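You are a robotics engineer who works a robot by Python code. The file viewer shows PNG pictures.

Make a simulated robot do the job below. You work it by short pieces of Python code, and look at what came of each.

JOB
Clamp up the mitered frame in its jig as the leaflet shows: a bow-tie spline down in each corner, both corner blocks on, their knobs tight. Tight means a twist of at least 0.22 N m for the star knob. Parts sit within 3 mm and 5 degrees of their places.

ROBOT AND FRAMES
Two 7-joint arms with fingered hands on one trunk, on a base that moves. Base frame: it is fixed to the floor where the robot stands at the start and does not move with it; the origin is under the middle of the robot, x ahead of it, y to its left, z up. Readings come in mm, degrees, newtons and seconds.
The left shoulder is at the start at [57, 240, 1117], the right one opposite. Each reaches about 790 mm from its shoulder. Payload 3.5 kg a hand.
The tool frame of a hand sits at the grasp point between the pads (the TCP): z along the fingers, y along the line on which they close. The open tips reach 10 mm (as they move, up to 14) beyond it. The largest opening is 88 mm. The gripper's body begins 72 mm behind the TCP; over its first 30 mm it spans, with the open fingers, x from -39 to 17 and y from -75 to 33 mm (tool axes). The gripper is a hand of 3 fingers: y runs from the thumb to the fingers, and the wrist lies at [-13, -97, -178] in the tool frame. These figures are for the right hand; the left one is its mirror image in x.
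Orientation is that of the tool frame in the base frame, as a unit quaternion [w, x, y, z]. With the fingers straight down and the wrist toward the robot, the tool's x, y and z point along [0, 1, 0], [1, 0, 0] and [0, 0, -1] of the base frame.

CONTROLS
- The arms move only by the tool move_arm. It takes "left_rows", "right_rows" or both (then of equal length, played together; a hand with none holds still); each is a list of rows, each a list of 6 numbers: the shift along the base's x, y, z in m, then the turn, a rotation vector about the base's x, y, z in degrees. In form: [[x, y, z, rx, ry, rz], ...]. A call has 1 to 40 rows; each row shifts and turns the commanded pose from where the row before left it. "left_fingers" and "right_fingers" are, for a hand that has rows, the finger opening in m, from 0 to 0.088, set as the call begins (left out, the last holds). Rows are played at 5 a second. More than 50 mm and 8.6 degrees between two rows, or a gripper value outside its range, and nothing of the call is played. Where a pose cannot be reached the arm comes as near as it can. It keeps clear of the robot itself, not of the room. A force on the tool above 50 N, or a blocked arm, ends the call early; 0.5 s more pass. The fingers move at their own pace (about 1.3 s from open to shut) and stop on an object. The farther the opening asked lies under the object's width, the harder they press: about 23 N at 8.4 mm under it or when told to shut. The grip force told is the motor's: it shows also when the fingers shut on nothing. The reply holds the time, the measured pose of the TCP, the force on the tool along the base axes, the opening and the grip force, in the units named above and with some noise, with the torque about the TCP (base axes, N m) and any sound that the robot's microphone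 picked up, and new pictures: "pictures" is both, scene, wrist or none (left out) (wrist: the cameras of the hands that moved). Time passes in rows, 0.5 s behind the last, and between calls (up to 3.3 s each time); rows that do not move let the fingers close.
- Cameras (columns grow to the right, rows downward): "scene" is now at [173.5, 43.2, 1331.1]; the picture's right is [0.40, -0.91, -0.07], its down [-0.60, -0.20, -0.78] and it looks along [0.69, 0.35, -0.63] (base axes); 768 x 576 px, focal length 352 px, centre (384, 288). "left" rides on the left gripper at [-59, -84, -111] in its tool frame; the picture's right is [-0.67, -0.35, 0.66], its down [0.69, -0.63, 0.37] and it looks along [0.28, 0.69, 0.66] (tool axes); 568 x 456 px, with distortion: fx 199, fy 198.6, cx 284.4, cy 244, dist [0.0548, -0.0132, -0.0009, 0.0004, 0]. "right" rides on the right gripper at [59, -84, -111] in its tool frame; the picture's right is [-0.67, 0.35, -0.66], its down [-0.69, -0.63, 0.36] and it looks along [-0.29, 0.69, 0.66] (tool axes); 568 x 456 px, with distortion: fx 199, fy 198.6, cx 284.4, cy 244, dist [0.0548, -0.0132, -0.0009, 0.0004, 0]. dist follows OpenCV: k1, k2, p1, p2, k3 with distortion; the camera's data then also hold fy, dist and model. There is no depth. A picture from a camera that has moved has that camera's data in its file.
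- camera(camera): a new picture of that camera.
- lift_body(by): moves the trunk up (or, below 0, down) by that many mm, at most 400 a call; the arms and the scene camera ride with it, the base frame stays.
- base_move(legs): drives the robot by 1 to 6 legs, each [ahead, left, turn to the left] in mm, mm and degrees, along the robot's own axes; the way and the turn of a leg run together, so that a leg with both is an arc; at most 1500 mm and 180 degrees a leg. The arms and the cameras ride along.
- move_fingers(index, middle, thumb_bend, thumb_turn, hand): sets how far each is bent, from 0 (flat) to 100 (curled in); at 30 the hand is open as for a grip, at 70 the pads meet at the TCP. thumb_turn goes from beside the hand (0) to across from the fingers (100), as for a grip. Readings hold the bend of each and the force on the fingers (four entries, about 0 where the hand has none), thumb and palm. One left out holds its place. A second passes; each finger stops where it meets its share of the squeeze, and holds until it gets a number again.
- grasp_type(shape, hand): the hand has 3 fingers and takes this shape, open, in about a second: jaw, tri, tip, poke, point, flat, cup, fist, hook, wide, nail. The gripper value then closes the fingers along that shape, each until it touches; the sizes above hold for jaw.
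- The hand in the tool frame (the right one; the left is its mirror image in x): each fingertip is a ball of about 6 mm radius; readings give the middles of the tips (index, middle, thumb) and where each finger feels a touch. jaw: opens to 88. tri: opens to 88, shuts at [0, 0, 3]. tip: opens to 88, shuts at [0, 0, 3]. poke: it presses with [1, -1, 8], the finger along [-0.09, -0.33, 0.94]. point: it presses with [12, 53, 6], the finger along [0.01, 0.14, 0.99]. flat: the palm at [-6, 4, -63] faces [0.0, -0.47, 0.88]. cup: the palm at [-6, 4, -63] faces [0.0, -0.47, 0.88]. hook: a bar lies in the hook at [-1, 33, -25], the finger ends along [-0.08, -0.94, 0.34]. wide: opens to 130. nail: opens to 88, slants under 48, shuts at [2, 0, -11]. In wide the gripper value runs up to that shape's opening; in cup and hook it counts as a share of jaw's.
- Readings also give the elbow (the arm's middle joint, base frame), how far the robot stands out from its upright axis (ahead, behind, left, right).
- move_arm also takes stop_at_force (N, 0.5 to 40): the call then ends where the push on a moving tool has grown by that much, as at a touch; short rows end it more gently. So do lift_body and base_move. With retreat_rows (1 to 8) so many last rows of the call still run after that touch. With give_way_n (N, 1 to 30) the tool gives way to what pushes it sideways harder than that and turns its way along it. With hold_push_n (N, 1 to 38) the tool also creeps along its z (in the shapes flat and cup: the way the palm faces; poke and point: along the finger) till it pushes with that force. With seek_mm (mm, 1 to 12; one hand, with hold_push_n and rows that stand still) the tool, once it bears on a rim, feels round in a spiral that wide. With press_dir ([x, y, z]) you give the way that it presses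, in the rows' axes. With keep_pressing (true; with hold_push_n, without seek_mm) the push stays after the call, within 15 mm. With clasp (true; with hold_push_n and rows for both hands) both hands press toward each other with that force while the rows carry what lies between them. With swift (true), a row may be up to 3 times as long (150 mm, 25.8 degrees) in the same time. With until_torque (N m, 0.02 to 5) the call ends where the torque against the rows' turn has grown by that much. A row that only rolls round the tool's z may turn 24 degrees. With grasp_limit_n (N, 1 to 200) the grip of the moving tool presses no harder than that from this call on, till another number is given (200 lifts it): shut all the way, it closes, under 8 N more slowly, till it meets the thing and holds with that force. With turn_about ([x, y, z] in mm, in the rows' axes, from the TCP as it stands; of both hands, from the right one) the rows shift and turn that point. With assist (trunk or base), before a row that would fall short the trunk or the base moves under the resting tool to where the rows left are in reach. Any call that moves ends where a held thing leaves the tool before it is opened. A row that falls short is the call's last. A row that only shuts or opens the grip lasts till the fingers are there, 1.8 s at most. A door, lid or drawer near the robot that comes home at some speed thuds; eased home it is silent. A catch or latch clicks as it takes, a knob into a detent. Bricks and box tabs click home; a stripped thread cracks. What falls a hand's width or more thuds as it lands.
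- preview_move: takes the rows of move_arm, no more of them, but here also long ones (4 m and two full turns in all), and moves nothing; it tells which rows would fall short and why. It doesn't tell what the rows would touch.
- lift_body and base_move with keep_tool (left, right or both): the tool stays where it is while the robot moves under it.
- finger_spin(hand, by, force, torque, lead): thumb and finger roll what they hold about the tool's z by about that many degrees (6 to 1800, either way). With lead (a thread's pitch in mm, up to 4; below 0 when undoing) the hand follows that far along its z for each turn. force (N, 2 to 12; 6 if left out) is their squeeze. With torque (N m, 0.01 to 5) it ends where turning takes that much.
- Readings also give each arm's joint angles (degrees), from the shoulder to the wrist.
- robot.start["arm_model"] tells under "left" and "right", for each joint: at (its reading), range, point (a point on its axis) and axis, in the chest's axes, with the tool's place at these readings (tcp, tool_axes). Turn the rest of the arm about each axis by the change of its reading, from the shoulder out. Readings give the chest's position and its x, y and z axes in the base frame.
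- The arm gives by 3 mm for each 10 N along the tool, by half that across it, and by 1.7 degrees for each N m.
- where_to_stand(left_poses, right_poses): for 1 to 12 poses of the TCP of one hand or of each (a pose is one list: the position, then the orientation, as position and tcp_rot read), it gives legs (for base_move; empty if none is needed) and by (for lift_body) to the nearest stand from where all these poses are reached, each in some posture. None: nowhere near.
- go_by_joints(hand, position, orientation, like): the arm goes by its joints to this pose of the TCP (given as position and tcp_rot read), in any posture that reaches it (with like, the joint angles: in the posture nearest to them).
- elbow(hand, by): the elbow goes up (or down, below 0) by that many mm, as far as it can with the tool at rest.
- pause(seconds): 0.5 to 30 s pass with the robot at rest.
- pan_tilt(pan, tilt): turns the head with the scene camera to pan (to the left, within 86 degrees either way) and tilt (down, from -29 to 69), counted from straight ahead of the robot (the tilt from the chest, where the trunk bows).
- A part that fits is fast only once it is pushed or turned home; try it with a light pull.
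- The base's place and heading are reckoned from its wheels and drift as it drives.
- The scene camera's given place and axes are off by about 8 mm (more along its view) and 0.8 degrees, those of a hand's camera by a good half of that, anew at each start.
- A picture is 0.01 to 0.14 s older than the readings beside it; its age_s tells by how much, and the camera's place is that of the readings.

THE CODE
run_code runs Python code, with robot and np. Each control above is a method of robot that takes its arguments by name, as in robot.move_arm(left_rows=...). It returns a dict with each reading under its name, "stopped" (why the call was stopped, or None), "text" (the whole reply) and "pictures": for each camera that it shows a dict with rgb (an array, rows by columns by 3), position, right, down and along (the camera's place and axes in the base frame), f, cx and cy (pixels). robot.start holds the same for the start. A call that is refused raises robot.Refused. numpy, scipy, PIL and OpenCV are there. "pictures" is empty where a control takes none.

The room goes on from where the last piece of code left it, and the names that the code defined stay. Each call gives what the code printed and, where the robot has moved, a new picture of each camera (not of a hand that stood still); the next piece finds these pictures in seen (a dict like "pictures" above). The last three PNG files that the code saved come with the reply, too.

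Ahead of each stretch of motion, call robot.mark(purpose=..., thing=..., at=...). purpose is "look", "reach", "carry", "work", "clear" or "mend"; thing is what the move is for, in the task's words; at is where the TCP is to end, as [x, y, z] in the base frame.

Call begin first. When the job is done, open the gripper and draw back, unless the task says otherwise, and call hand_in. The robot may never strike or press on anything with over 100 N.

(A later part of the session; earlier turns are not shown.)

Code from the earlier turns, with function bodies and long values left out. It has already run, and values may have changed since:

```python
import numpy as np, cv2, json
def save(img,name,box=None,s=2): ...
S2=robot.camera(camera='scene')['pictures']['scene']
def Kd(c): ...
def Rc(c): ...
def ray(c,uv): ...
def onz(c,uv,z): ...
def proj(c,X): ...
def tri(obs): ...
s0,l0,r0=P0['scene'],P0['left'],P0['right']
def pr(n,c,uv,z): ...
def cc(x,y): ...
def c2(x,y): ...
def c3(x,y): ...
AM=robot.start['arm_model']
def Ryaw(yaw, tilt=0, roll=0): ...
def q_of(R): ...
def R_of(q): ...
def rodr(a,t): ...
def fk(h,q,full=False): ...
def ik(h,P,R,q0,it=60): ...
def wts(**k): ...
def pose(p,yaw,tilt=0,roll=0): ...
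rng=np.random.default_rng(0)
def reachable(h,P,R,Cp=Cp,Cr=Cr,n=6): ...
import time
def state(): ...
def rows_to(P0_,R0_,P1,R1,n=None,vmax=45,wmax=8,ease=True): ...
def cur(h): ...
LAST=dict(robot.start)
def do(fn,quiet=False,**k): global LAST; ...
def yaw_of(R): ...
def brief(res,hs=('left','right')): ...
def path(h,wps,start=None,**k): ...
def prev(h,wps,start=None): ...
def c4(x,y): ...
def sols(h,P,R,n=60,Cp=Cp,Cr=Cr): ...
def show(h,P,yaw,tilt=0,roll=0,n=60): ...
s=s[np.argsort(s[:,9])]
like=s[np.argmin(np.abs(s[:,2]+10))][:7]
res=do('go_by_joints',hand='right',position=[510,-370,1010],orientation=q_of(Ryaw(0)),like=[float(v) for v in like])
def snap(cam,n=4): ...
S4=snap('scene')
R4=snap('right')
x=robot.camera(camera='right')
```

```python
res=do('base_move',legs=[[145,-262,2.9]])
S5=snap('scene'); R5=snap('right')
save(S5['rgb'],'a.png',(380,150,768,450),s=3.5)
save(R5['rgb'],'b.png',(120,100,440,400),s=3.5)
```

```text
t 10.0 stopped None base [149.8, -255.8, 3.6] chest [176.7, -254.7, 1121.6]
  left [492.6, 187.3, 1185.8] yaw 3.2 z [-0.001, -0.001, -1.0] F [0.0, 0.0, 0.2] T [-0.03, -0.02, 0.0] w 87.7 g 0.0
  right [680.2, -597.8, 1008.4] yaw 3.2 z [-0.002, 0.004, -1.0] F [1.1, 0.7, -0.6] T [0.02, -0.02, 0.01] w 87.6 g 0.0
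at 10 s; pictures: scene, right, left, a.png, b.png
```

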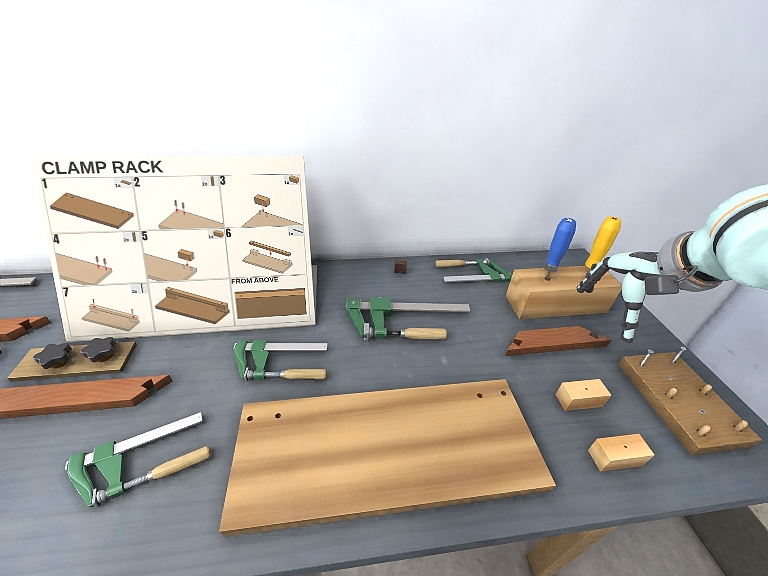

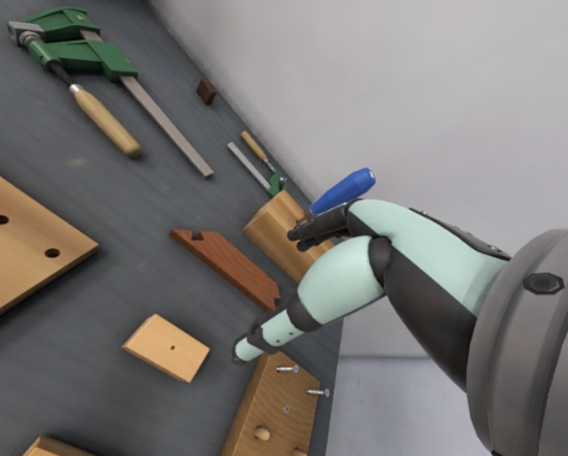

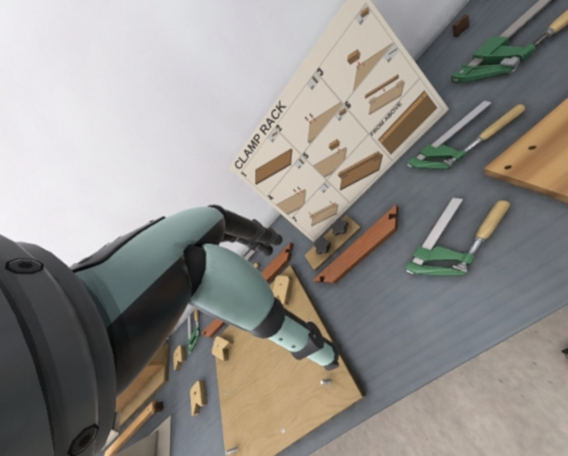

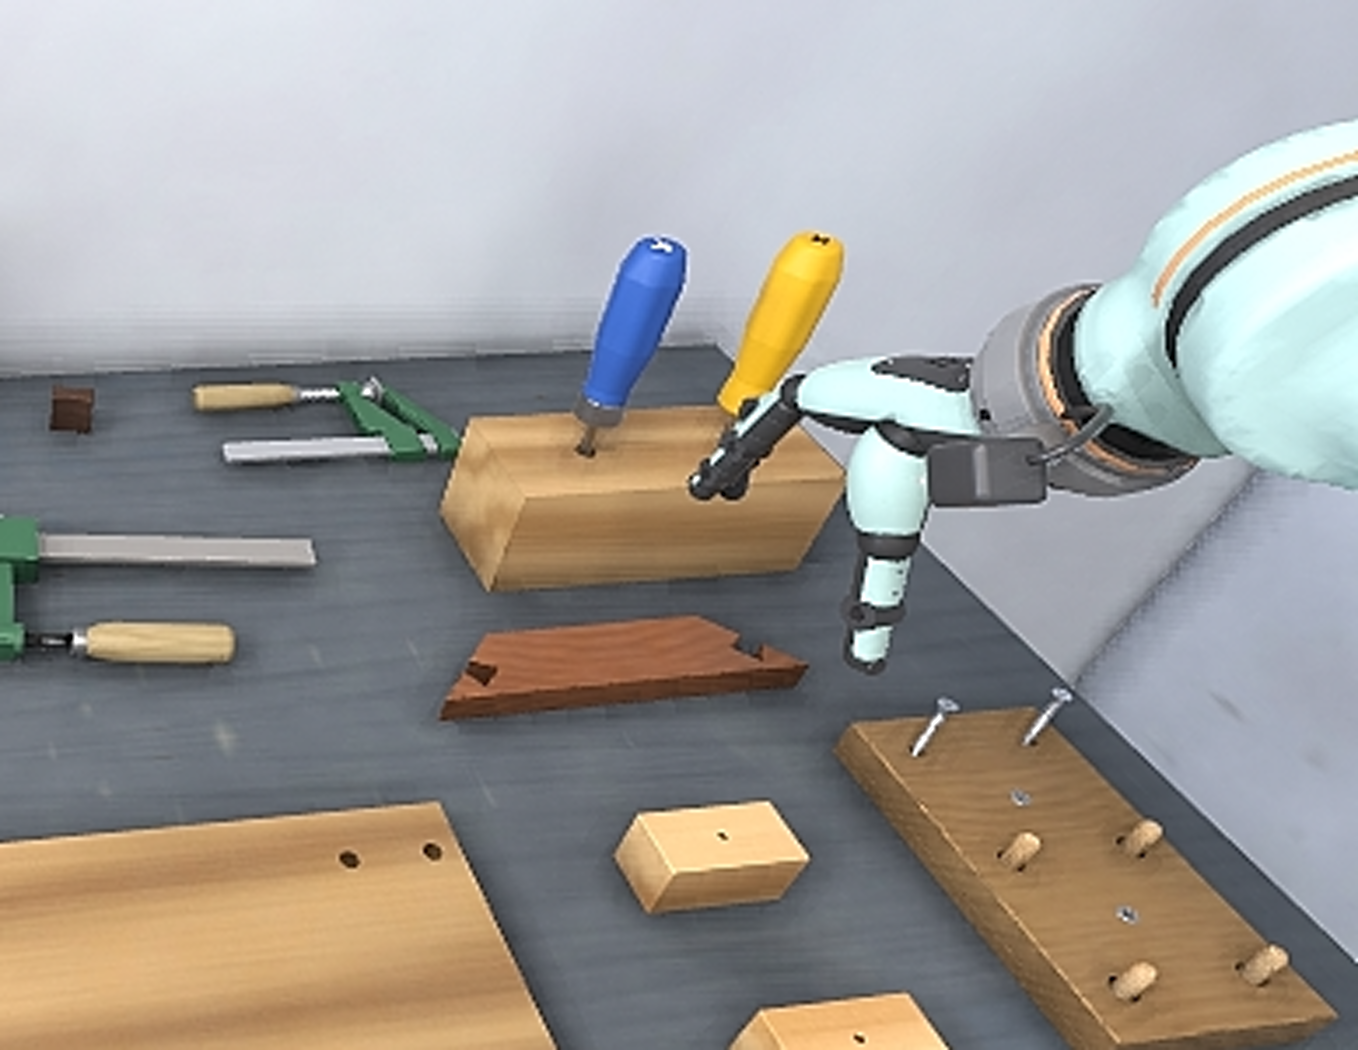

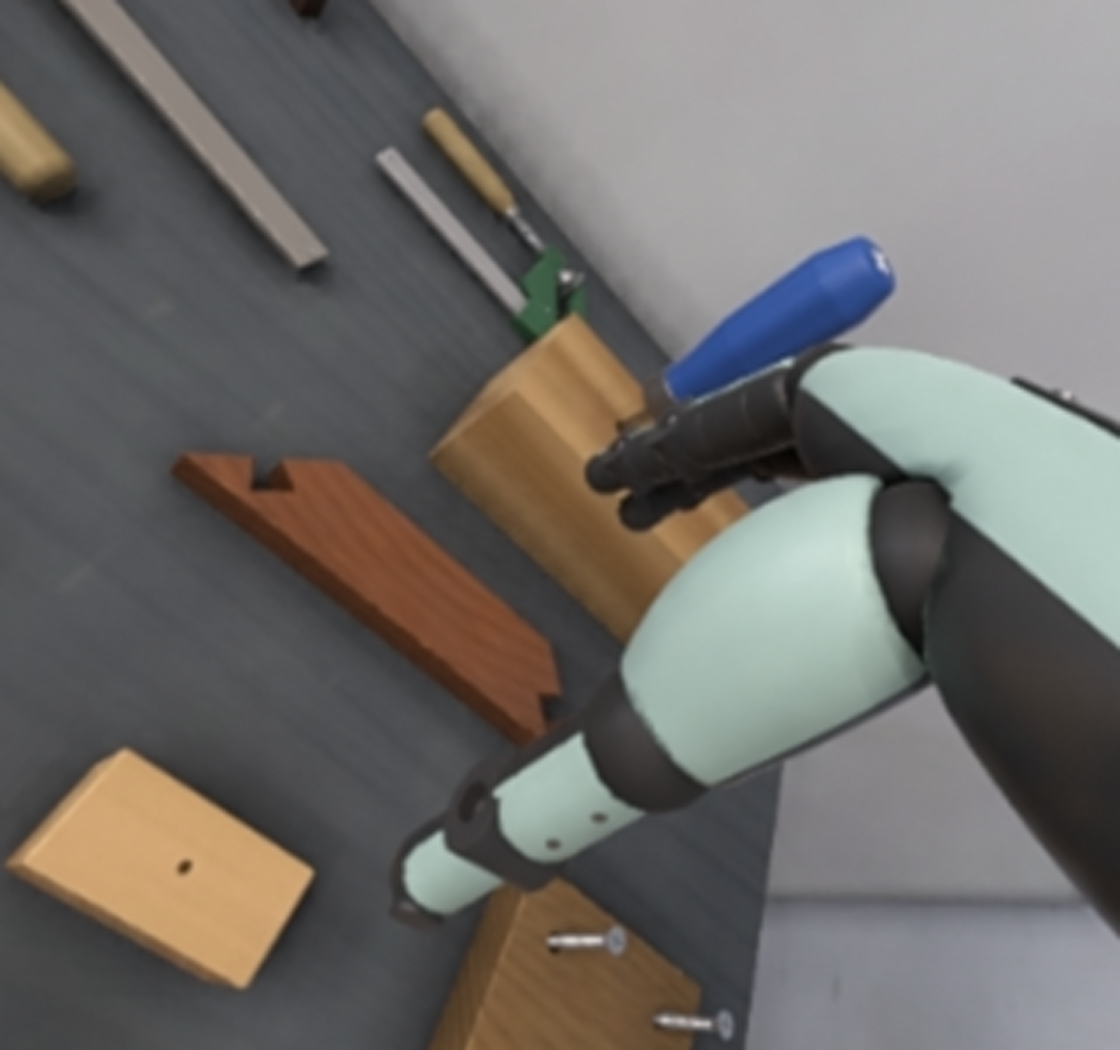

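```python
lib=r'''
import numpy as np, cv2
from PIL import Image
from scipy.spatial.transform import Rotation as Rot
from scipy.ndimage import map_coordinates
PAR={}; PRI={}; VIEWS={}; OBJ={}; PTS=[]; EDG={}
def setp(n,v,s=None):
    PAR[n]=np.atleast_1d(np.array(v,float)).copy()
    if s is not None: PRI[n]=(PAR[n].copy(),np.ones_like(PAR[n])*np.array(s,float))
def rz(a):
    a=np.radians(a); return np.array([[np.cos(a),-np.sin(a),0],[np.sin(a),np.cos(a),0],[0,0,1]])
def rv(v):
    v=np.radians(v); t=np.linalg.norm(v)
    if t<1e-12: return np.eye(3)
    a=v/t; K=np.array([[0,-a[2],a[1]],[a[2],0,-a[0]],[-a[1],a[0],0]]); return np.eye(3)+np.sin(t)*K+(1-np.cos(t))*K@K
STAND={}
def add_stand(k,base,init=None,sig=(6,6,0.6)):
    STAND[k]=np.array([base[0],base[1],0.]); setp('st%s'%k,init if init is not None else [0,0,0],sig)
def o2w(k,X):
    s=PAR['st%s'%k]; c=STAND[k]; return (np.array(X,float)-c)@rz(s[2]).T+c+np.array([s[0],s[1],0])
def w2o(k,X):
    s=PAR['st%s'%k]; c=STAND[k]; return (np.array(X,float)-c-np.array([s[0],s[1],0]))@rz(s[2])+c
def add_view(n,c,cam,stand):
    M=np.stack([c['right'],c['down'],c['along']],1); U,_,Vt=np.linalg.svd(M)
    VIEWS[n]=dict(c=c,cam=cam,st=stand,R=U@Vt,p=np.array(c['position'],float))
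    setp('v'+n,np.zeros(6),[.15,.15,.15,.04,.04,.04] if cam!='scene' else [.4,.4,.4,.06,.06,.06])
def vpose(n):
    v=VIEWS[n]; m=PAR['m'+v['cam']]+PAR['v'+n]
    R=v['R']@rv(m[3:]); p=v['p']+v['R']@m[:3]
    return o2w(v['st'],p), rz(PAR['st%s'%v['st']][2])@R
def cam(n):
    c=dict(VIEWS[n]['c']); p,R=vpose(n); c.update(position=p,right=R[:,0],down=R[:,1],along=R[:,2]); return c
def vproj(n,X,pr=None):
    c=VIEWS[n]['c']; p,R=pr or vpose(n); Xc=(np.array(X,float).reshape(-1,3)-p)@R
    z=np.maximum(Xc[:,2],1e-3); x=Xc[:,0]/z; y=Xc[:,1]/z
    if 'dist' in c:
        d=c['dist']; r2=np.minimum(x*x+y*y,4.5); k=1+d[0]*r2+d[1]*r2**2
        x,y=x*k+2*d[2]*x*y+d[3]*(r2+2*x*x), y*k+d[2]*(r2+2*y*y)+2*d[3]*x*y
    return np.stack([c['f']*x+c['cx'],c.get('fy',c['f'])*y+c['cy']],1)
# objects: fn(view)->(poly Nx2, h, R, t): prism from z=0 to h in own frame
def verts(o,n=None):
    poly,h,R,t=OBJ[o]['fn'](n); N=len(poly)
    return np.vstack([np.c_[poly,np.ones(N)*h],np.c_[poly,np.zeros(N)]])@R.T+t
def inpoly(P,poly):
    x,y=P[:,0:1],P[:,1:2]; a=poly; b=np.roll(poly,-1,0)
    c=((a[:,1]>y)!=(b[:,1]>y))&(x<(b[:,0]-a[:,0])*(y-a[:,1])/(b[:,1]-a[:,1]+1e-12)+a[:,0])
    return c.sum(1)%2==1
def hidden(X,eye,objs,n):
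    hid=np.zeros(len(X),bool); d=eye-X; d/=np.linalg.norm(d,axis=1)[:,None]
    ts=np.r_[0.6,1.2,2,3,4.5,np.arange(6,90,2.5)]
    for o in objs:
        poly,h,R,t=OBJ[o]['fn'](n)
        Q=((X[:,None,:]+d[:,None,:]*ts[None,:,None])-t)@R
        lo=poly.min(0); hi=poly.max(0)
        m=(Q[...,2]>0.05)&(Q[...,2]<h-0.05)&(Q[...,0]>lo[0])&(Q[...,0]<hi[0])&(Q[...,1]>lo[1])&(Q[...,1]<hi[1])
        if m.any():
            mm=np.zeros_like(m); mm[m]=inpoly(Q[m],poly); hid|=mm.any(1)
    return hid
def edges(o,n):
    N=len(OBJ[o]['fn'](n)[0]); e=[(i,(i+1)%N) for i in range(N)]
    if OBJ[o].get('bot',True): e+=[(N+i,N+(i+1)%N) for i in range(N) if i not in OBJ[o].get('nobot',())]
    if OBJ[o].get('vert',True): e+=[(i,N+i) for i in range(N) if i not in OBJ[o].get('novert',())]
    return e
def samples(o,n,occ,step=2.0,margin=1.2):
    V=verts(o,n); uv=vproj(n,V); eye,Rr=vpose(n); I=[];J=[];T=[]
    for i,j in edges(o,n):
        if min((V[i]-eye)@Rr[:,2],(V[j]-eye)@Rr[:,2])<10: continue
        L=min(600,np.linalg.norm(uv[i]-uv[j]))
        if L<2*margin+0.5: continue
        k=int(min(60,max(1,(L-2*margin)/step))); t=(margin+(np.arange(k)+.5)/k*(L-2*margin))/L
        I+=[i]*k; J+=[j]*k; T+=list(t)
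    I=np.array(I,int);J=np.array(J,int);T=np.array(T)
    if len(T)==0: return I,J,T,np.zeros((0,2)),np.zeros((0,2))
    X=V[I]+(V[J]-V[I])*T[:,None]; u=vproj(n,X); u2=vproj(n,X+(V[J]-V[I])*1e-3)
    d=u2-u; d/=np.linalg.norm(d,axis=1)[:,None]+1e-12; nr=np.c_[-d[:,1],d[:,0]]
    H,W=VIEWS[n]['c']['rgb'].shape[:2]
    ok=~hidden(X,eye,set(list(occ)+[o]),n)&(u[:,0]>5)&(u[:,1]>5)&(u[:,0]<W-6)&(u[:,1]<H-6)
    for pl in VIEWS[n].get('mask',[]): ok&=~inpoly(u,np.array(pl,float))
    return I[ok],J[ok],T[ok],u[ok],nr[ok]
def measure(o,n,occ=(),rad=2.5,thr=4.,step=2.0):
    I,J,T,u,nr=samples(o,n,occ,step)
    if len(T)==0: EDG.pop((o,n),None); return
    img=VIEWS[n]['c']['rgb'].astype(float); s=np.arange(-rad-2,rad+2.01,0.25); tg=np.c_[nr[:,1],-nr[:,0]]
    pf=0
    for a in (-0.7,0,0.7):
        Q=u[:,None,:]+nr[:,None,:]*s[None,:,None]+a*tg[:,None,:]
        pf=pf+np.stack([map_coordinates(img[...,k],[Q[...,1],Q[...,0]],order=1,mode='nearest') for k in range(3)],-1)/3
    from scipy.ndimage import gaussian_filter1d
    g=np.linalg.norm(gaussian_filter1d(pf,2.0,axis=1,order=1)*4,axis=2)
    sc=g*np.exp(-0.5*(s/(rad*0.9))**2)
    pk=np.zeros_like(g,bool); pk[:,1:-1]=(g[:,1:-1]>=g[:,:-2])&(g[:,1:-1]>g[:,2:]); pk&=np.abs(s)<=rad
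    sc=np.where(pk,sc,0); k=sc.argmax(1); ar=np.arange(len(k)); k=np.clip(k,1,len(s)-2)
    a,b,c=g[ar,k-1],g[ar,k],g[ar,k+1]; off=s[k]+0.25*0.5*(a-c)/np.minimum(a-2*b+c,-1e-9)
    ok=(sc[ar,k]>0)&(b>thr)
    col=OBJ[o].get('col')
    if col is not None:
        A=pf[ar,np.clip(k-6,0,len(s)-1)]; B=pf[ar,np.clip(k+6,0,len(s)-1)]; ok&=col(A)|col(B)
    N=len(verts(o,n))//2
    w=np.minimum(1,b/15.)*np.where((I>=N)&(J>=N),OBJ[o].get('wbot',0.4),1)
    EDG[(o,n)]=(I[ok],J[ok],T[ok],(u+nr*off[:,None])[ok],nr[ok],w[ok])
def resid(keys,pts,det=False):
    out=[]; pc={}; vc={}
    for (o,n) in keys:
        if (o,n) not in EDG: continue
        I,J,T,m,nr,w=EDG[(o,n)]
        if len(T)==0: continue
        if n not in pc: pc[n]=vpose(n)
        kk=(o,n if OBJ[o].get('held') else None)
        if kk not in vc: vc[kk]=verts(o,n)
        V=vc[kk]; X=V[I]+(V[J]-V[I])*T[:,None]
        e=((vproj(n,X,pc[n])-m)*nr).sum(1)
        if det: print('  ',o,n,len(e),'rms %.2f med %.2f'%(np.sqrt((e**2).mean()),np.median(np.abs(e))))
        out.append(e*w/0.6)
    for (fn,n,uv,sg,nm) in pts:
        if n not in pc: pc[n]=vpose(n)
        e=vproj(n,fn(),pc[n])[0]-uv
        if det: print('   pt',nm,n,np.round(e,1))
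        out.append(e/sg)
    return np.concatenate(out) if out else np.zeros(0)
COV={}
def solve(free,keys=(),pts=(),it=4,det=False,c=1.0):
    free=list(dict.fromkeys(free)); sz=[len(PAR[f]) for f in free]
    def put(x):
        i=0
        for f,s in zip(free,sz): PAR[f]=x[i:i+s].copy(); i+=s
    x=np.concatenate([PAR[f] for f in free])
    mu=np.concatenate([PRI[f][0] if f in PRI else PAR[f] for f in free]); sg=np.concatenate([PRI[f][1] if f in PRI else np.ones(len(PAR[f]))*100 for f in free])
    for k in range(it):
        put(x); r=resid(keys,pts); Jm=np.zeros((len(r),len(x)))
        for i in range(len(x)):
            y=x.copy(); y[i]+=1e-3; put(y); Jm[:,i]=(resid(keys,pts)-r)/1e-3
        dx=np.zeros(len(x))
        for _ in range(8):
            w=1/(1+((r+Jm@dx)/(c*(4 if (k==0 and _<2) else 1)))**2)
            H=Jm.T@(Jm*w[:,None])+np.diag(1/sg**2); dx=-np.linalg.solve(H,Jm.T@(w*r)+(x-mu)/sg**2)
        x=x+dx
    put(x); sd=np.sqrt(np.diag(np.linalg.inv(H))); i=0
    for f,s in zip(free,sz): COV[f]=sd[i:i+s]; i+=s
    if det: resid(keys,pts,True)
def rep(*fs):
    for f in fs: print(f,np.round(PAR[f],2).tolist(),'+-',np.round(COV.get(f,0),2).tolist() if f in COV else '')
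def fit(free,keys,pts=(),occ=(),rads=(3,2,1.5),det=False):
    for rad in rads:
        for o,n in keys: measure(o,n,occ,rad)
        solve(free,keys,pts,it=1)
    if det: resid(keys,pts,True)
def overlay(n,objs,box=None,s=4,pts=(),gam=1.0,pad=15,show_m=True):
    img=VIEWS[n]['c']['rgb']
    if box is None:
        u=np.vstack([vproj(n,verts(o,n)) for o in objs]); box=[max(0,int(u[:,0].min())-pad),max(0,int(u[:,1].min())-pad),min(img.shape[1],int(u[:,0].max())+pad),min(img.shape[0],int(u[:,1].max())+pad)]
    im=img[box[1]:box[3],box[0]:box[2]]
    if s>20: s=s/max(im.shape[:2])
    im=cv2.resize((255*(im/255.)**gam).astype(np.uint8),None,fx=s,fy=s,interpolation=cv2.INTER_CUBIC)
    f=lambda u:tuple(np.round(((u-box[:2]+.5)*s-.5)*16).astype(int).tolist())
    for o in objs:
        for u in samples(o,n,objs,step=1.0,margin=0)[3]: cv2.circle(im,f(u),14,(0,255,0),-1,cv2.LINE_AA,4)
    for X in pts: cv2.circle(im,f(vproj(n,X)[0]),40,(255,0,255),1,cv2.LINE_AA,4)
    return im
def ortho(n,x0,x1,y0,y1,z,res=0.25,grid=20,gam=1.0,objs=()):
    # picture up = +x, left = +y
    xs=np.arange(x1,x0,-res); ys=np.arange(y1,y0,-res); Y,X=np.meshgrid(ys,xs)
    u=vproj(n,np.c_[X.ravel(),Y.ravel(),np.ones(X.size)*z]).astype(np.float32)
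    im=cv2.remap(VIEWS[n]['c']['rgb'],u[:,0].reshape(X.shape),u[:,1].reshape(X.shape),cv2.INTER_CUBIC)
    im=(255*(im/255.)**gam).astype(np.uint8)
    if grid:
        for x in np.arange(np.ceil(x0/grid)*grid,x1,grid):
            r=int(round((x1-x)/res)); cv2.putText(im,'%d'%x,(2,r-2),0,0.4,(255,255,0),1,cv2.LINE_AA)
            for y in np.arange(np.ceil(y0/grid)*grid,y1,grid):
                cc=int(round((y1-y)/res)); cv2.drawMarker(im,(cc,r),(255,255,0),0,5,1)
        for y in np.arange(np.ceil(y0/grid)*grid,y1,grid):
            cv2.putText(im,'%d'%y,(int((y1-y)/res)-12,12),0,0.4,(255,255,0),1,cv2.LINE_AA)
    for o in objs:
        V=verts(o,n); V=V[:len(V)//2]; e=vpose(n)[0]; V=e+(V-e)*((z-e[2])/(V[:,2]-e[2]))[:,None]
        cv2.polylines(im,[np.round(np.c_[(y1-V[:,1])/res,(x1-V[:,0])/res]*16).astype(np.int32)],True,(0,255,0),1,cv2.LINE_AA,4)
    return im
def out(name,*ims,ax=1):
    m=max(i.shape[1-ax] for i in ims); L=[]
    for i in ims:
        p=[(0,0),(0,0),(0,0)]; p[1-ax]=(0,m-i.shape[1-ax]); p[ax]=(0,4); L.append(np.pad(i,p))
    Image.fromarray(np.concatenate(L,ax)).save(name)
def zoom(n,box,s,gam=1.0,grid=10):
    img=VIEWS[n]['c']['rgb'] if isinstance(n,str) else n['rgb']
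    im=cv2.resize((255*(img[box[1]:box[3],box[0]:box[2]]/255.)**gam).astype(np.uint8),None,fx=s,fy=s,interpolation=cv2.INTER_CUBIC)
    if grid:
        for x in range(-(-box[0]//grid)*grid,box[2],grid):
            X=int((x-box[0]+.5)*s); cv2.putText(im,str(x),(X-10,10),0,0.35,(255,255,0),1,cv2.LINE_AA); cv2.line(im,(X,12),(X,18),(255,255,0))
        for y in range(-(-box[1]//grid)*grid,box[3],grid):
            Y=int((y-box[1]+.5)*s); cv2.putText(im,str(y),(8,Y+3),0,0.35,(255,255,0),1,cv2.LINE_AA); cv2.line(im,(0,Y),(6,Y),(255,255,0))
    return im
'''
open('lib.py','w').write(lib); exec(lib)
setp('mscene',np.zeros(6),[6,6,10,.7,.7,.7]); setp('mleft',np.zeros(6),[3,3,5,.45,.45,.45]); setp('mright',np.zeros(6),[3,3,5,.45,.45,.45])
add_stand(0,[1.2,-4.3],sig=(1e-3,1e-3,1e-4)); add_stand(1,LAST['robot x, y, heading'])
L5=snap('left')
for n,c,cm,k in [('s0',s0,'scene',0),('l0',l0,'left',0),('r0',r0,'right',0),('s2',S2,'scene',0),('s4',S4,'scene',0),('r4',R4,'right',0),('s5',S5,'scene',1),('r5',R5,'right',1),('l5',L5,'left',1)]: add_view(n,c,cm,k)
for i in range(3): print(robot.camera(camera='right')['pictures']['right']['position'])
out('a.png',*[ortho(n,440,860,-760,-80,871,res=0.8,grid=50) for n in ('s4','r4')])
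out('b.png',*[ortho(n,440,860,-760,-80,871,res=0.8,grid=50) for n in ('s5','r5')])
```

```text
[ 592.1 -544.5 1119.9]
[ 592.1 -544.5 1119.9]
[ 592.1 -544.5 1119.9]
at 10 s; pictures: a.png, b.png
```

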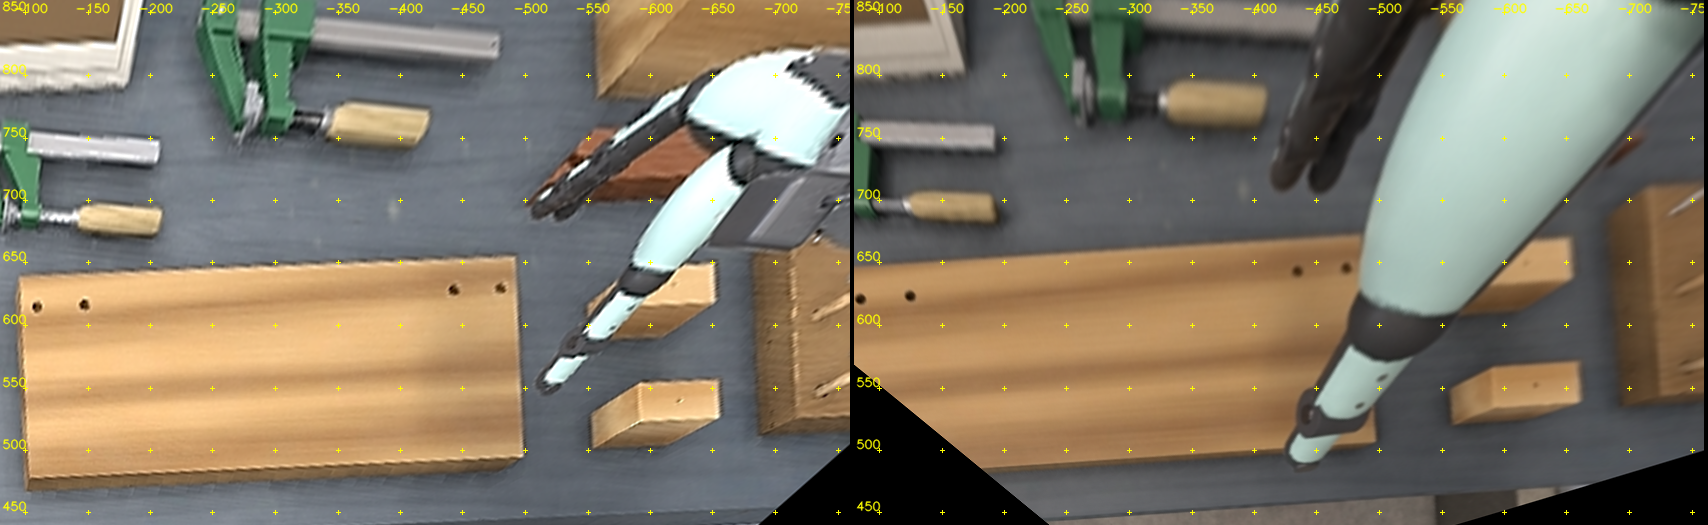

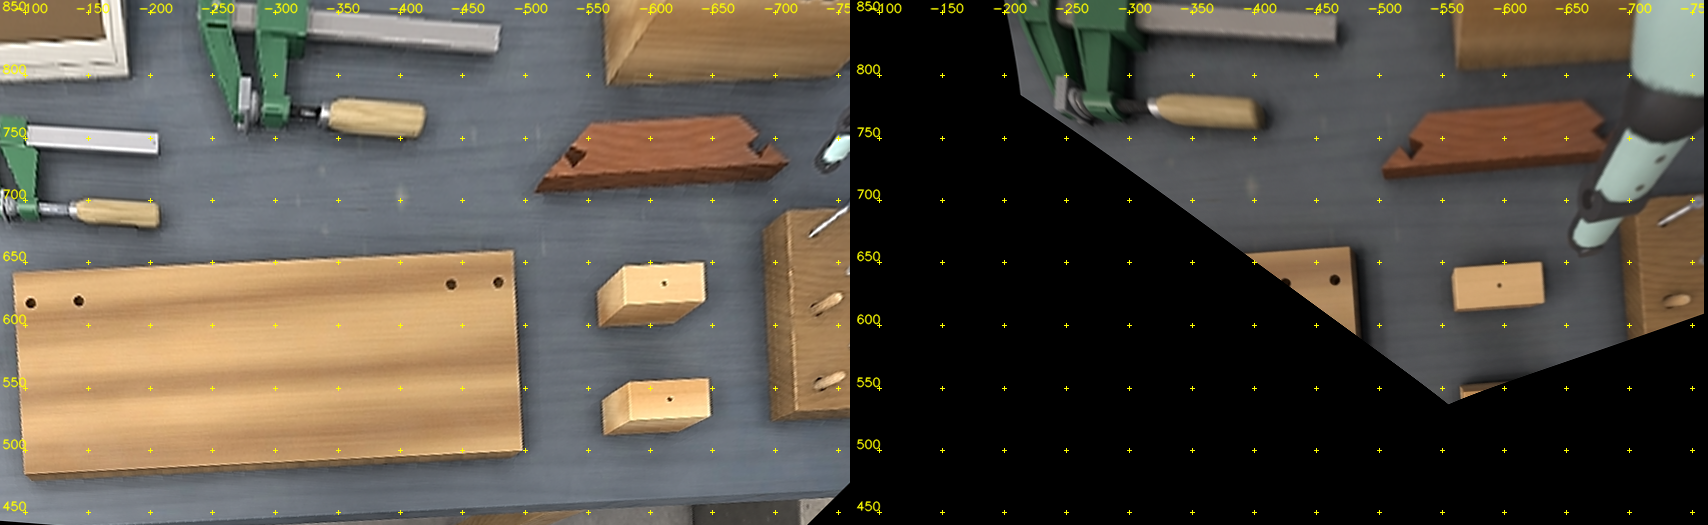

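```python
def o2uv(n,px,py,x1=860,y1=-80,res=0.8,z=871): return vproj(n,[x1-py*res,y1-px*res,z])[0]
setp('zb',855,20)
def rect(a,b): return np.array([[a/2,b/2],[-a/2,b/2],[-a/2,-b/2],[a/2,-b/2]])
wood=lambda A:(A[:,0]>A[:,1])&((A[:,0]-A[:,2])>0.2*A[:,0])
red=lambda A:(A[:,0]>1.3*A[:,1])
def planar(pn,z): 
    p=PAR[pn]; return rz(p[2]),np.array([p[0],p[1],z])
setp('board',[572,-293,2.7],50); setp('boardD',[160,400,18],20)
OBJ['board']=dict(fn=lambda n:(rect(*PAR['boardD'][:2]),PAR['boardD'][2],*planar('board',PAR['zb'][0])),col=wood)
setp('jig',[600,517,2.7],50); setp('jigD',[330,390,15],30)
OBJ['jig']=dict(fn=lambda n:(rect(*PAR['jigD'][:2]),PAR['jigD'][2],*planar('jig',PAR['zb'][0])),col=wood)
def vtx(o,i): return lambda: verts(o)[i]
def freept(nm,X,zfn=None):
    if zfn is None:
        setp(nm,X,100); return lambda: PAR[nm]
    setp(nm,X[:2],100); return lambda: np.r_[PAR[nm],zfn()]
def blob(n,uv,r=4,dark=True):
    g=VIEWS[n]['c']['rgb'].astype(float).mean(2); uv=np.array(uv,float)
    for _ in range(3):
        x0,y0=np.round(uv).astype(int); Y,X=np.mgrid[y0-r:y0+r+1,x0-r:x0+r+1]; p=g[Y,X]
        ring=np.median(np.r_[p[0],p[-1],p[:,0],p[:,-1]]); w=(ring-p) if dark else (p-ring)
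        w=np.maximum(w-0.25*w.max(),0); uv=np.array([(w*X).sum(),(w*Y).sum()])/w.sum()
    return uv
zbd=lambda:PAR['zb'][0]+PAR['boardD'][2]
PF={}
for k,X in dict(h1=[615,-105],h2=[617,-143],h3=[632,-440],h4=[634,-478]).items(): PF[k]=freept(k,X,zbd)
PF['bh1']=freept('bh1',[632,-596,885]); PF['bh2']=freept('bh2',[540,-600,885])
for i,k in enumerate(['bFL','bNL','bNR','bFR']): PF[k]=vtx('board',i)
for i,k in enumerate(['jFL','jNL','jNR','jFR']): PF[k]=vtx('jig',i)
obs={'s4':dict(h1=(37,307),h2=(84,305),h3=(454,290),h4=(500,288),bFL=(19,278),bFR=(516,257),bNR=(523,456),bNL=(28,477),bh2=(680,401)),
'r4':dict(h1=(7,299),h2=(56,296),h3=(443,271),h4=(492,268),bNR=(522,441),bh2=(681,384)),
's5':dict(h1=(30,303),h2=(79,301),h3=(451,284),h4=(498,282),bFL=(13,273),bFR=(513,251),bNR=(522,450),bNL=(24,473),bh1=(664,283),bh2=(670,399)),
'r5':dict(h4=(481,280),bFR=(496,247),bh1=(645,285))}
PTS.clear()
for n,d in obs.items():
    for k,p in d.items():
        uv=o2uv(n,*p); sg=1.
        if k[0]=='h' : uv=blob(n,uv,6 if n[0]=='r' and uv[0]<150 else 4); sg=.4
        if k[:2]=='bh': sg=.6
        PTS.append((PF[k],n,uv,sg,k))
def z2(x0,y0,s,X,Y): return np.array([x0+(X+.5)/s-.5,y0+(Y+.5)/s-.5])
man=[('s0','jNR',z2(0,130,3.5,1119,861)),('s0','jNL',z2(0,130,3.5,510,679)),('s0','jFR',z2(0,130,3.5,1362,465)),
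('l0','jNR',z2(90,90,3,1001,499)),('l0','jNL',z2(90,90,3,591,864)),('l0','jFR',z2(90,90,3,708,297)),
('r0','jNR',z2(60,0,4.5,78,818)),('r0','jFR',z2(60,0,4.5,615,568)),('s2','jNR',z2(0,0,2,833,783)),('s2','jNL',z2(0,0,2,541,627)),('s2','jFR',z2(0,0,2,996,577)),
('s4','jNR',z2(0,230,4,377,906)),('s4','jFR',z2(0,230,4,667,244)),('r0','h1',z2(230,200,5,272,341)),('r0','h2',z2(230,200,5,315,380)),('r0','h3',z2(230,200,5,605,632)),('r0','h4',z2(230,200,5,637,660)),
('s0','h1',z2(380,220,3.5,805,535)),('s0','h2',z2(380,220,3.5,905,557)),('l5','h1',(507.5,167)),('l5','h2',(520.5,150.5)),('l5','jNR',(362,397)),('l5','jFR',(291,265))]
for n,k,uv in man: PTS.append((PF[k],n,np.array(uv,float),1.,k))
FREE=['mscene','mleft','mright','st1','zb','board','boardD','jig','jigD','h1','h2','h3','h4','bh1','bh2']
solve(FREE,(),PTS,it=4,c=2); 
e=resid((),PTS); print(np.round(e.reshape(-1,2).T,1)); rep(*FREE)
for n in ('r5','l5'):
    h=VIEWS[n]['cam']; R=R_of(LAST[h+'_tcp_rot']); 
    print(n,vproj(n,o2w(1,np.array(LAST[h+'_fingertips'])@R.T+LAST[h+'_position'])))
```

```text
[[ 0.4  0.1  0.3 -0.6  0.2 -0.   0.3  0.5 -0.6 -0.5 -0.2  0.1 -0.4 -0.1 -0.   0.5 -0.3 -0.5 -0.   0.1  0.  -0.1 -0.6  0.1  0.4  0.4  0.1 -0.  -0.3  0.   0.4
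  -0.1 -0.5 -0.   0.   0.5 -0.6 -0.7  0.8  0.  -0.   0.4  0.5  0.4  0.3  0.1  0.  -0.2 10.8  0.6 -0.7]
 [-0.5 -0.  -0.7  0.6 -0.3 -0.1 -0.4 -0.3 -0.5  0.1  0.1  0.1  0.5 -0.2 -0.  -0.3 -0.2  0.2  1.2  0.2  0.4  0.2  0.1  0.1  0.4 -0.3 -0.1 -0.1 -0.2  0.7  0.1
  -0.1 -0.7  0.1 -0.1 -0.5 -0.1  0.4  0.2 -0.5  0.8  0.2 -0.   0.4  0.5 -0.9 -0.7  1.8 -1.   0.   0.4]]
mscene [-5.83, -6.21, -3.27, -0.25, -0.43, -0.98] +- [2.12, 2.78, 1.85, 0.19, 0.16, 0.12]
mleft [-0.46, -0.85, -0.91, 0.26, -0.1, 0.03] +- [2.42, 2.49, 2.6, 0.29, 0.29, 0.22]
mright [-0.86, 1.49, 5.23, -0.39, 0.51, -0.04] +- [2.13, 2.08, 2.2, 0.16, 0.21, 0.17]
st1 [1.97, -2.1, -0.01] +- [0.84, 1.21, 0.1]
zb [857.4] +- [12.91]
board [572.65, -291.15, 3.7] +- [1.69, 1.89, 0.21]
boardD [159.19, 400.71, 18.41] +- [0.96, 1.43, 12.85]
jig [588.72, 523.0, 3.92] +- [2.65, 3.03, 0.21]
jigD [329.44, 389.16, 19.47] +- [2.4, 2.61, 12.97]
h1 [616.17, -100.12] +- [1.63, 1.82]
h2 [618.67, -137.89] +- [1.65, 1.83]
h3 [638.03, -436.05] +- [1.97, 2.08]
h4 [639.98, -473.92] +- [1.99, 2.14]
bh1 [632.54, -597.1, 891.14] +- [2.37, 2.46, 3.55]
bh2 [544.12, -606.81, 887.2] +- [2.62, 3.83, 4.07]
r5 [[293.3 233.1]
 [302.5 244.2]
 [244.4 347.7]]
l5 [[278.  239.5]
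 [267.7 249.4]
 [327.3 350.8]]
at 10 s; pictures: none, as the robot has not moved
```

```python
setp('W',40,5); setp('T',15,5); setp('Ll',260,10); setp('Ls',200,10); setp('sock',[28.3,4.,8.,12.],[4,2,2,3])
def railpoly(L):
    W=PAR['W'][0]; s,a,b,d=PAR['sock']
    tip=np.array([W/2,L/2]); u=np.array([-1,-1])/np.sqrt(2); nin=np.array([1,-1])/np.sqrt(2)
    e=np.array([tip,tip+u*(s-a),tip+u*(s-b)+nin*d,tip+u*(s+b)+nin*d,tip+u*(s+a),[-W/2,L/2-W]])
    return np.vstack([e,(e*[1,-1])[::-1]])
def zjig(): return PAR['zb'][0]+PAR['jigD'][2]
def zbench(): return PAR['zb'][0]
def add_rail(nm,Lk,p,zf=zbench):
    setp(nm,p,30)
    OBJ[nm]=dict(fn=lambda n:(railpoly(PAR[Lk][0]),PAR['T'][0],*planar(nm,zf())),col=red,nobot=(1,2,3,7,8,9),novert=(2,3,8,9))
add_rail('r4','Ls',[750,-600,183.8]); add_rail('r3','Ll',[663,163,3.8]); add_rail('r2','Ls',[800,393,3.8]); add_rail('r1','Ll',[790,660,3.8])
out('a.png',*[ortho(n,700,800,-720,-480,873,res=0.3,objs=['r4']) for n in ('s5','r5')],ax=0)
out('b.png',*[ortho(n,400,900,0,850,873,res=0.9,grid=50,objs=['r1','r2','r3','jig']) for n in ('s2','s4')],ax=0)
```

```text
at 10 s; pictures: a.png, b.png
```

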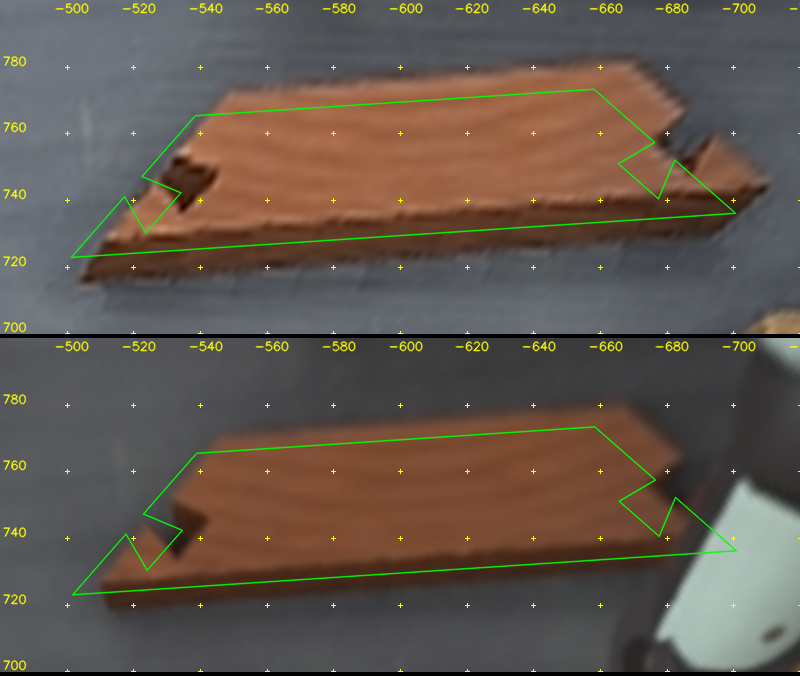

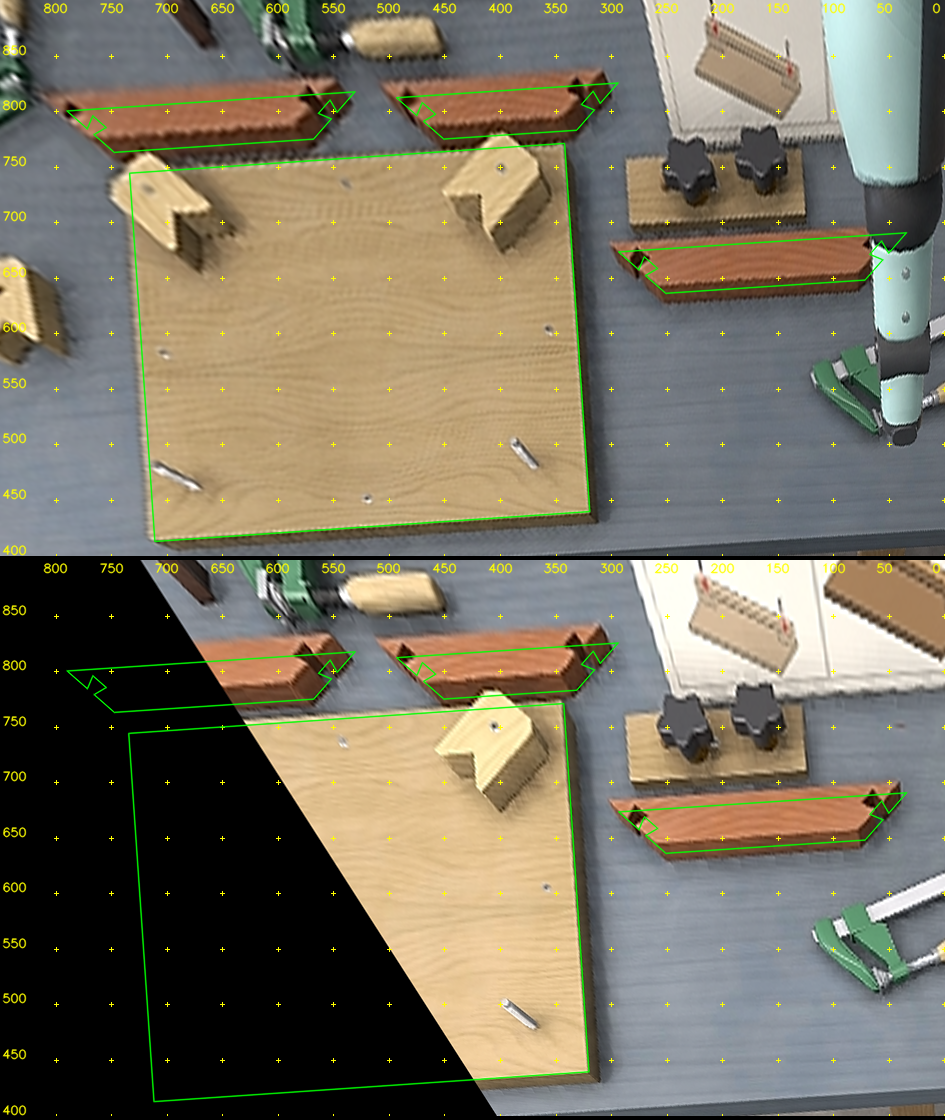

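```python
PAR['r4'][:]=[756,-609,184.3]; PAR['r3'][:]=[671,170,3.8]; PAR['r2'][:]=[812,407,3.8]; PAR['r1'][:]=[804,683,3.8]
PAR['zb'][0]=858; PAR['jigD'][2]=17; PAR['boardD'][2]=18
PTS[:]=[p for p in PTS if not (p[1]=='l5' and p[4]=='h2')]
HM={'right':[[(226,372),(228,345),(250,318),(295,290),(305,262),(283,243),(284,228),(320,208),(360,195),(568,200),(568,456),(470,456),(400,345),(380,305),(310,338),(275,358)]]}
HM['left']=[[(568-x,y+5) for x,y in HM['right'][0]]]
for n,v in VIEWS.items():
    if v['cam']!='scene': v['mask']=HM[v['cam']]
VIEWS['s2']['mask']=[[(600,150),(768,150),(768,300),(700,330),(650,480),(605,480)]]
VIEWS['s0']['mask']=[[(455,200),(535,200),(495,410),(455,410)],[(170,90),(460,150),(460,225),(170,225)]]
VIEWS['s4']['mask']=[[(572,295),(600,245),(768,180),(768,300),(650,300),(640,345),(618,345),(615,285)]]
KEYS=[('r4','s5'),('r4','r5'),('board','s4'),('board','s5'),('board','r4'),('board','r5'),('board','s0'),('jig','s0'),('jig','s2'),('jig','s4'),('jig','l0'),('jig','r0'),('jig','l5'),
 ('r3','s4'),('r3','s5'),('r3','s2'),('r3','l0'),('r3','r0'),('r3','l5'),('r2','s4'),('r2','s2'),('r2','s0'),('r2','r0'),('r1','s2'),('r1','s0'),('r1','s4')]
FREE+=['r1','r2','r3','r4','W','T','Ll','Ls','sock']+['v'+n for n in VIEWS]
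t=time.time()
fit([f for f in FREE if f[0]!='v'],KEYS,PTS,occ=['jig'],rads=(2.5,2,1.5))
fit(FREE,KEYS,PTS,occ=['jig'],rads=(1.5,)); resid(KEYS,(),True)
print(time.time()-t); rep(*[f for f in FREE if f[0]!='v'])
out('a.png',overlay('s5',['r4'],s=700),overlay('r5',['r4'],s=700))
out('b.png',overlay('s4',['r3','r2','jig'],box=[0,260,330,480],s=4))
```

```text
r4 s5 161 rms 0.21 med 0.12
   r4 r5 181 rms 0.21 med 0.10
   board s4 296 rms 0.30 med 0.14
   board s5 301 rms 0.27 med 0.13
   board r4 160 rms 0.35 med 0.12
   board r5 64 rms 0.21 med 0.11
   board s0 172 rms 0.28 med 0.14
   jig s0 361 rms 0.25 med 0.09
   jig s2 357 rms 0.23 med 0.07
   jig s4 196 rms 0.23 med 0.11
   jig l0 184 rms 0.24 med 0.07
   jig r0 195 rms 0.29 med 0.08
   jig l5 223 rms 0.40 med 0.16
   r3 s4 217 rms 0.24 med 0.13
   r3 s5 208 rms 0.22 med 0.13
   r3 s2 170 rms 0.15 med 0.10
   r3 l0 184 rms 0.22 med 0.10
   r3 r0 146 rms 0.24 med 0.12
   r3 l5 172 rms 0.23 med 0.10
   r2 s4 156 rms 0.33 med 0.16
   r2 s2 111 rms 0.30 med 0.12
   r2 s0 104 rms 0.40 med 0.12
   r2 r0 118 rms 0.33 med 0.18
   r1 s2 111 rms 0.40 med 0.13
   r1 s0 101 rms 0.36 med 0.12
   r1 s4 96 rms 0.20 med 0.12
6.465633153915405
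mscene [-7.82, -6.96, -2.4, -0.47, -0.16, -1.08] +- [0.74, 1.99, 1.4, 0.05, 0.06, 0.05]
mleft [-0.83, -2.63, 4.07, -0.03, 0.41, 0.27] +- [1.7, 1.36, 1.58, 0.09, 0.09, 0.06]
mright [-0.02, 3.54, 5.05, -0.39, 0.41, -0.09] +- [1.76, 1.29, 1.56, 0.07, 0.1, 0.06]
st1 [1.33, -2.92, 0.11] +- [0.47, 0.59, 0.04]
zb [857.81] +- [2.3]
board [571.57, -291.97, 3.74] +- [1.1, 0.97, 0.07]
boardD [160.22, 401.07, 17.38] +- [0.22, 0.52, 0.29]
jig [588.88, 522.92, 3.72] +- [1.22, 1.2, 0.07]
jigD [330.21, 390.4, 17.17] +- [0.56, 0.68, 0.25]
h1 [614.43, -100.97] +- [1.12, 0.95]
h2 [616.89, -138.89] +- [1.14, 0.96]
h3 [636.49, -437.05] +- [1.29, 1.17]
h4 [638.82, -475.32] +- [1.24, 1.14]
bh1 [631.9, -599.22, 889.22] +- [1.43, 1.44, 2.97]
bh2 [542.42, -607.32, 887.53] +- [1.97, 2.99, 3.51]
r1 [795.38, 670.53, 3.87] +- [1.48, 1.47, 0.18]
r2 [806.16, 401.97, 4.04] +- [1.35, 1.21, 0.16]
r3 [666.54, 167.73, 3.83] +- [1.13, 1.0, 0.08]
r4 [752.49, -608.9, 184.66] +- [1.39, 1.27, 0.11]
W [40.09] +- [0.11]
T [17.15] +- [0.17]
Ll [259.98] +- [0.43]
Ls [199.86] +- [0.46]
sock [28.32, 5.14, 7.57, 13.19] +- [0.19, 0.22, 0.37, 0.24]
at 10 s; pictures: a.png, b.png
```

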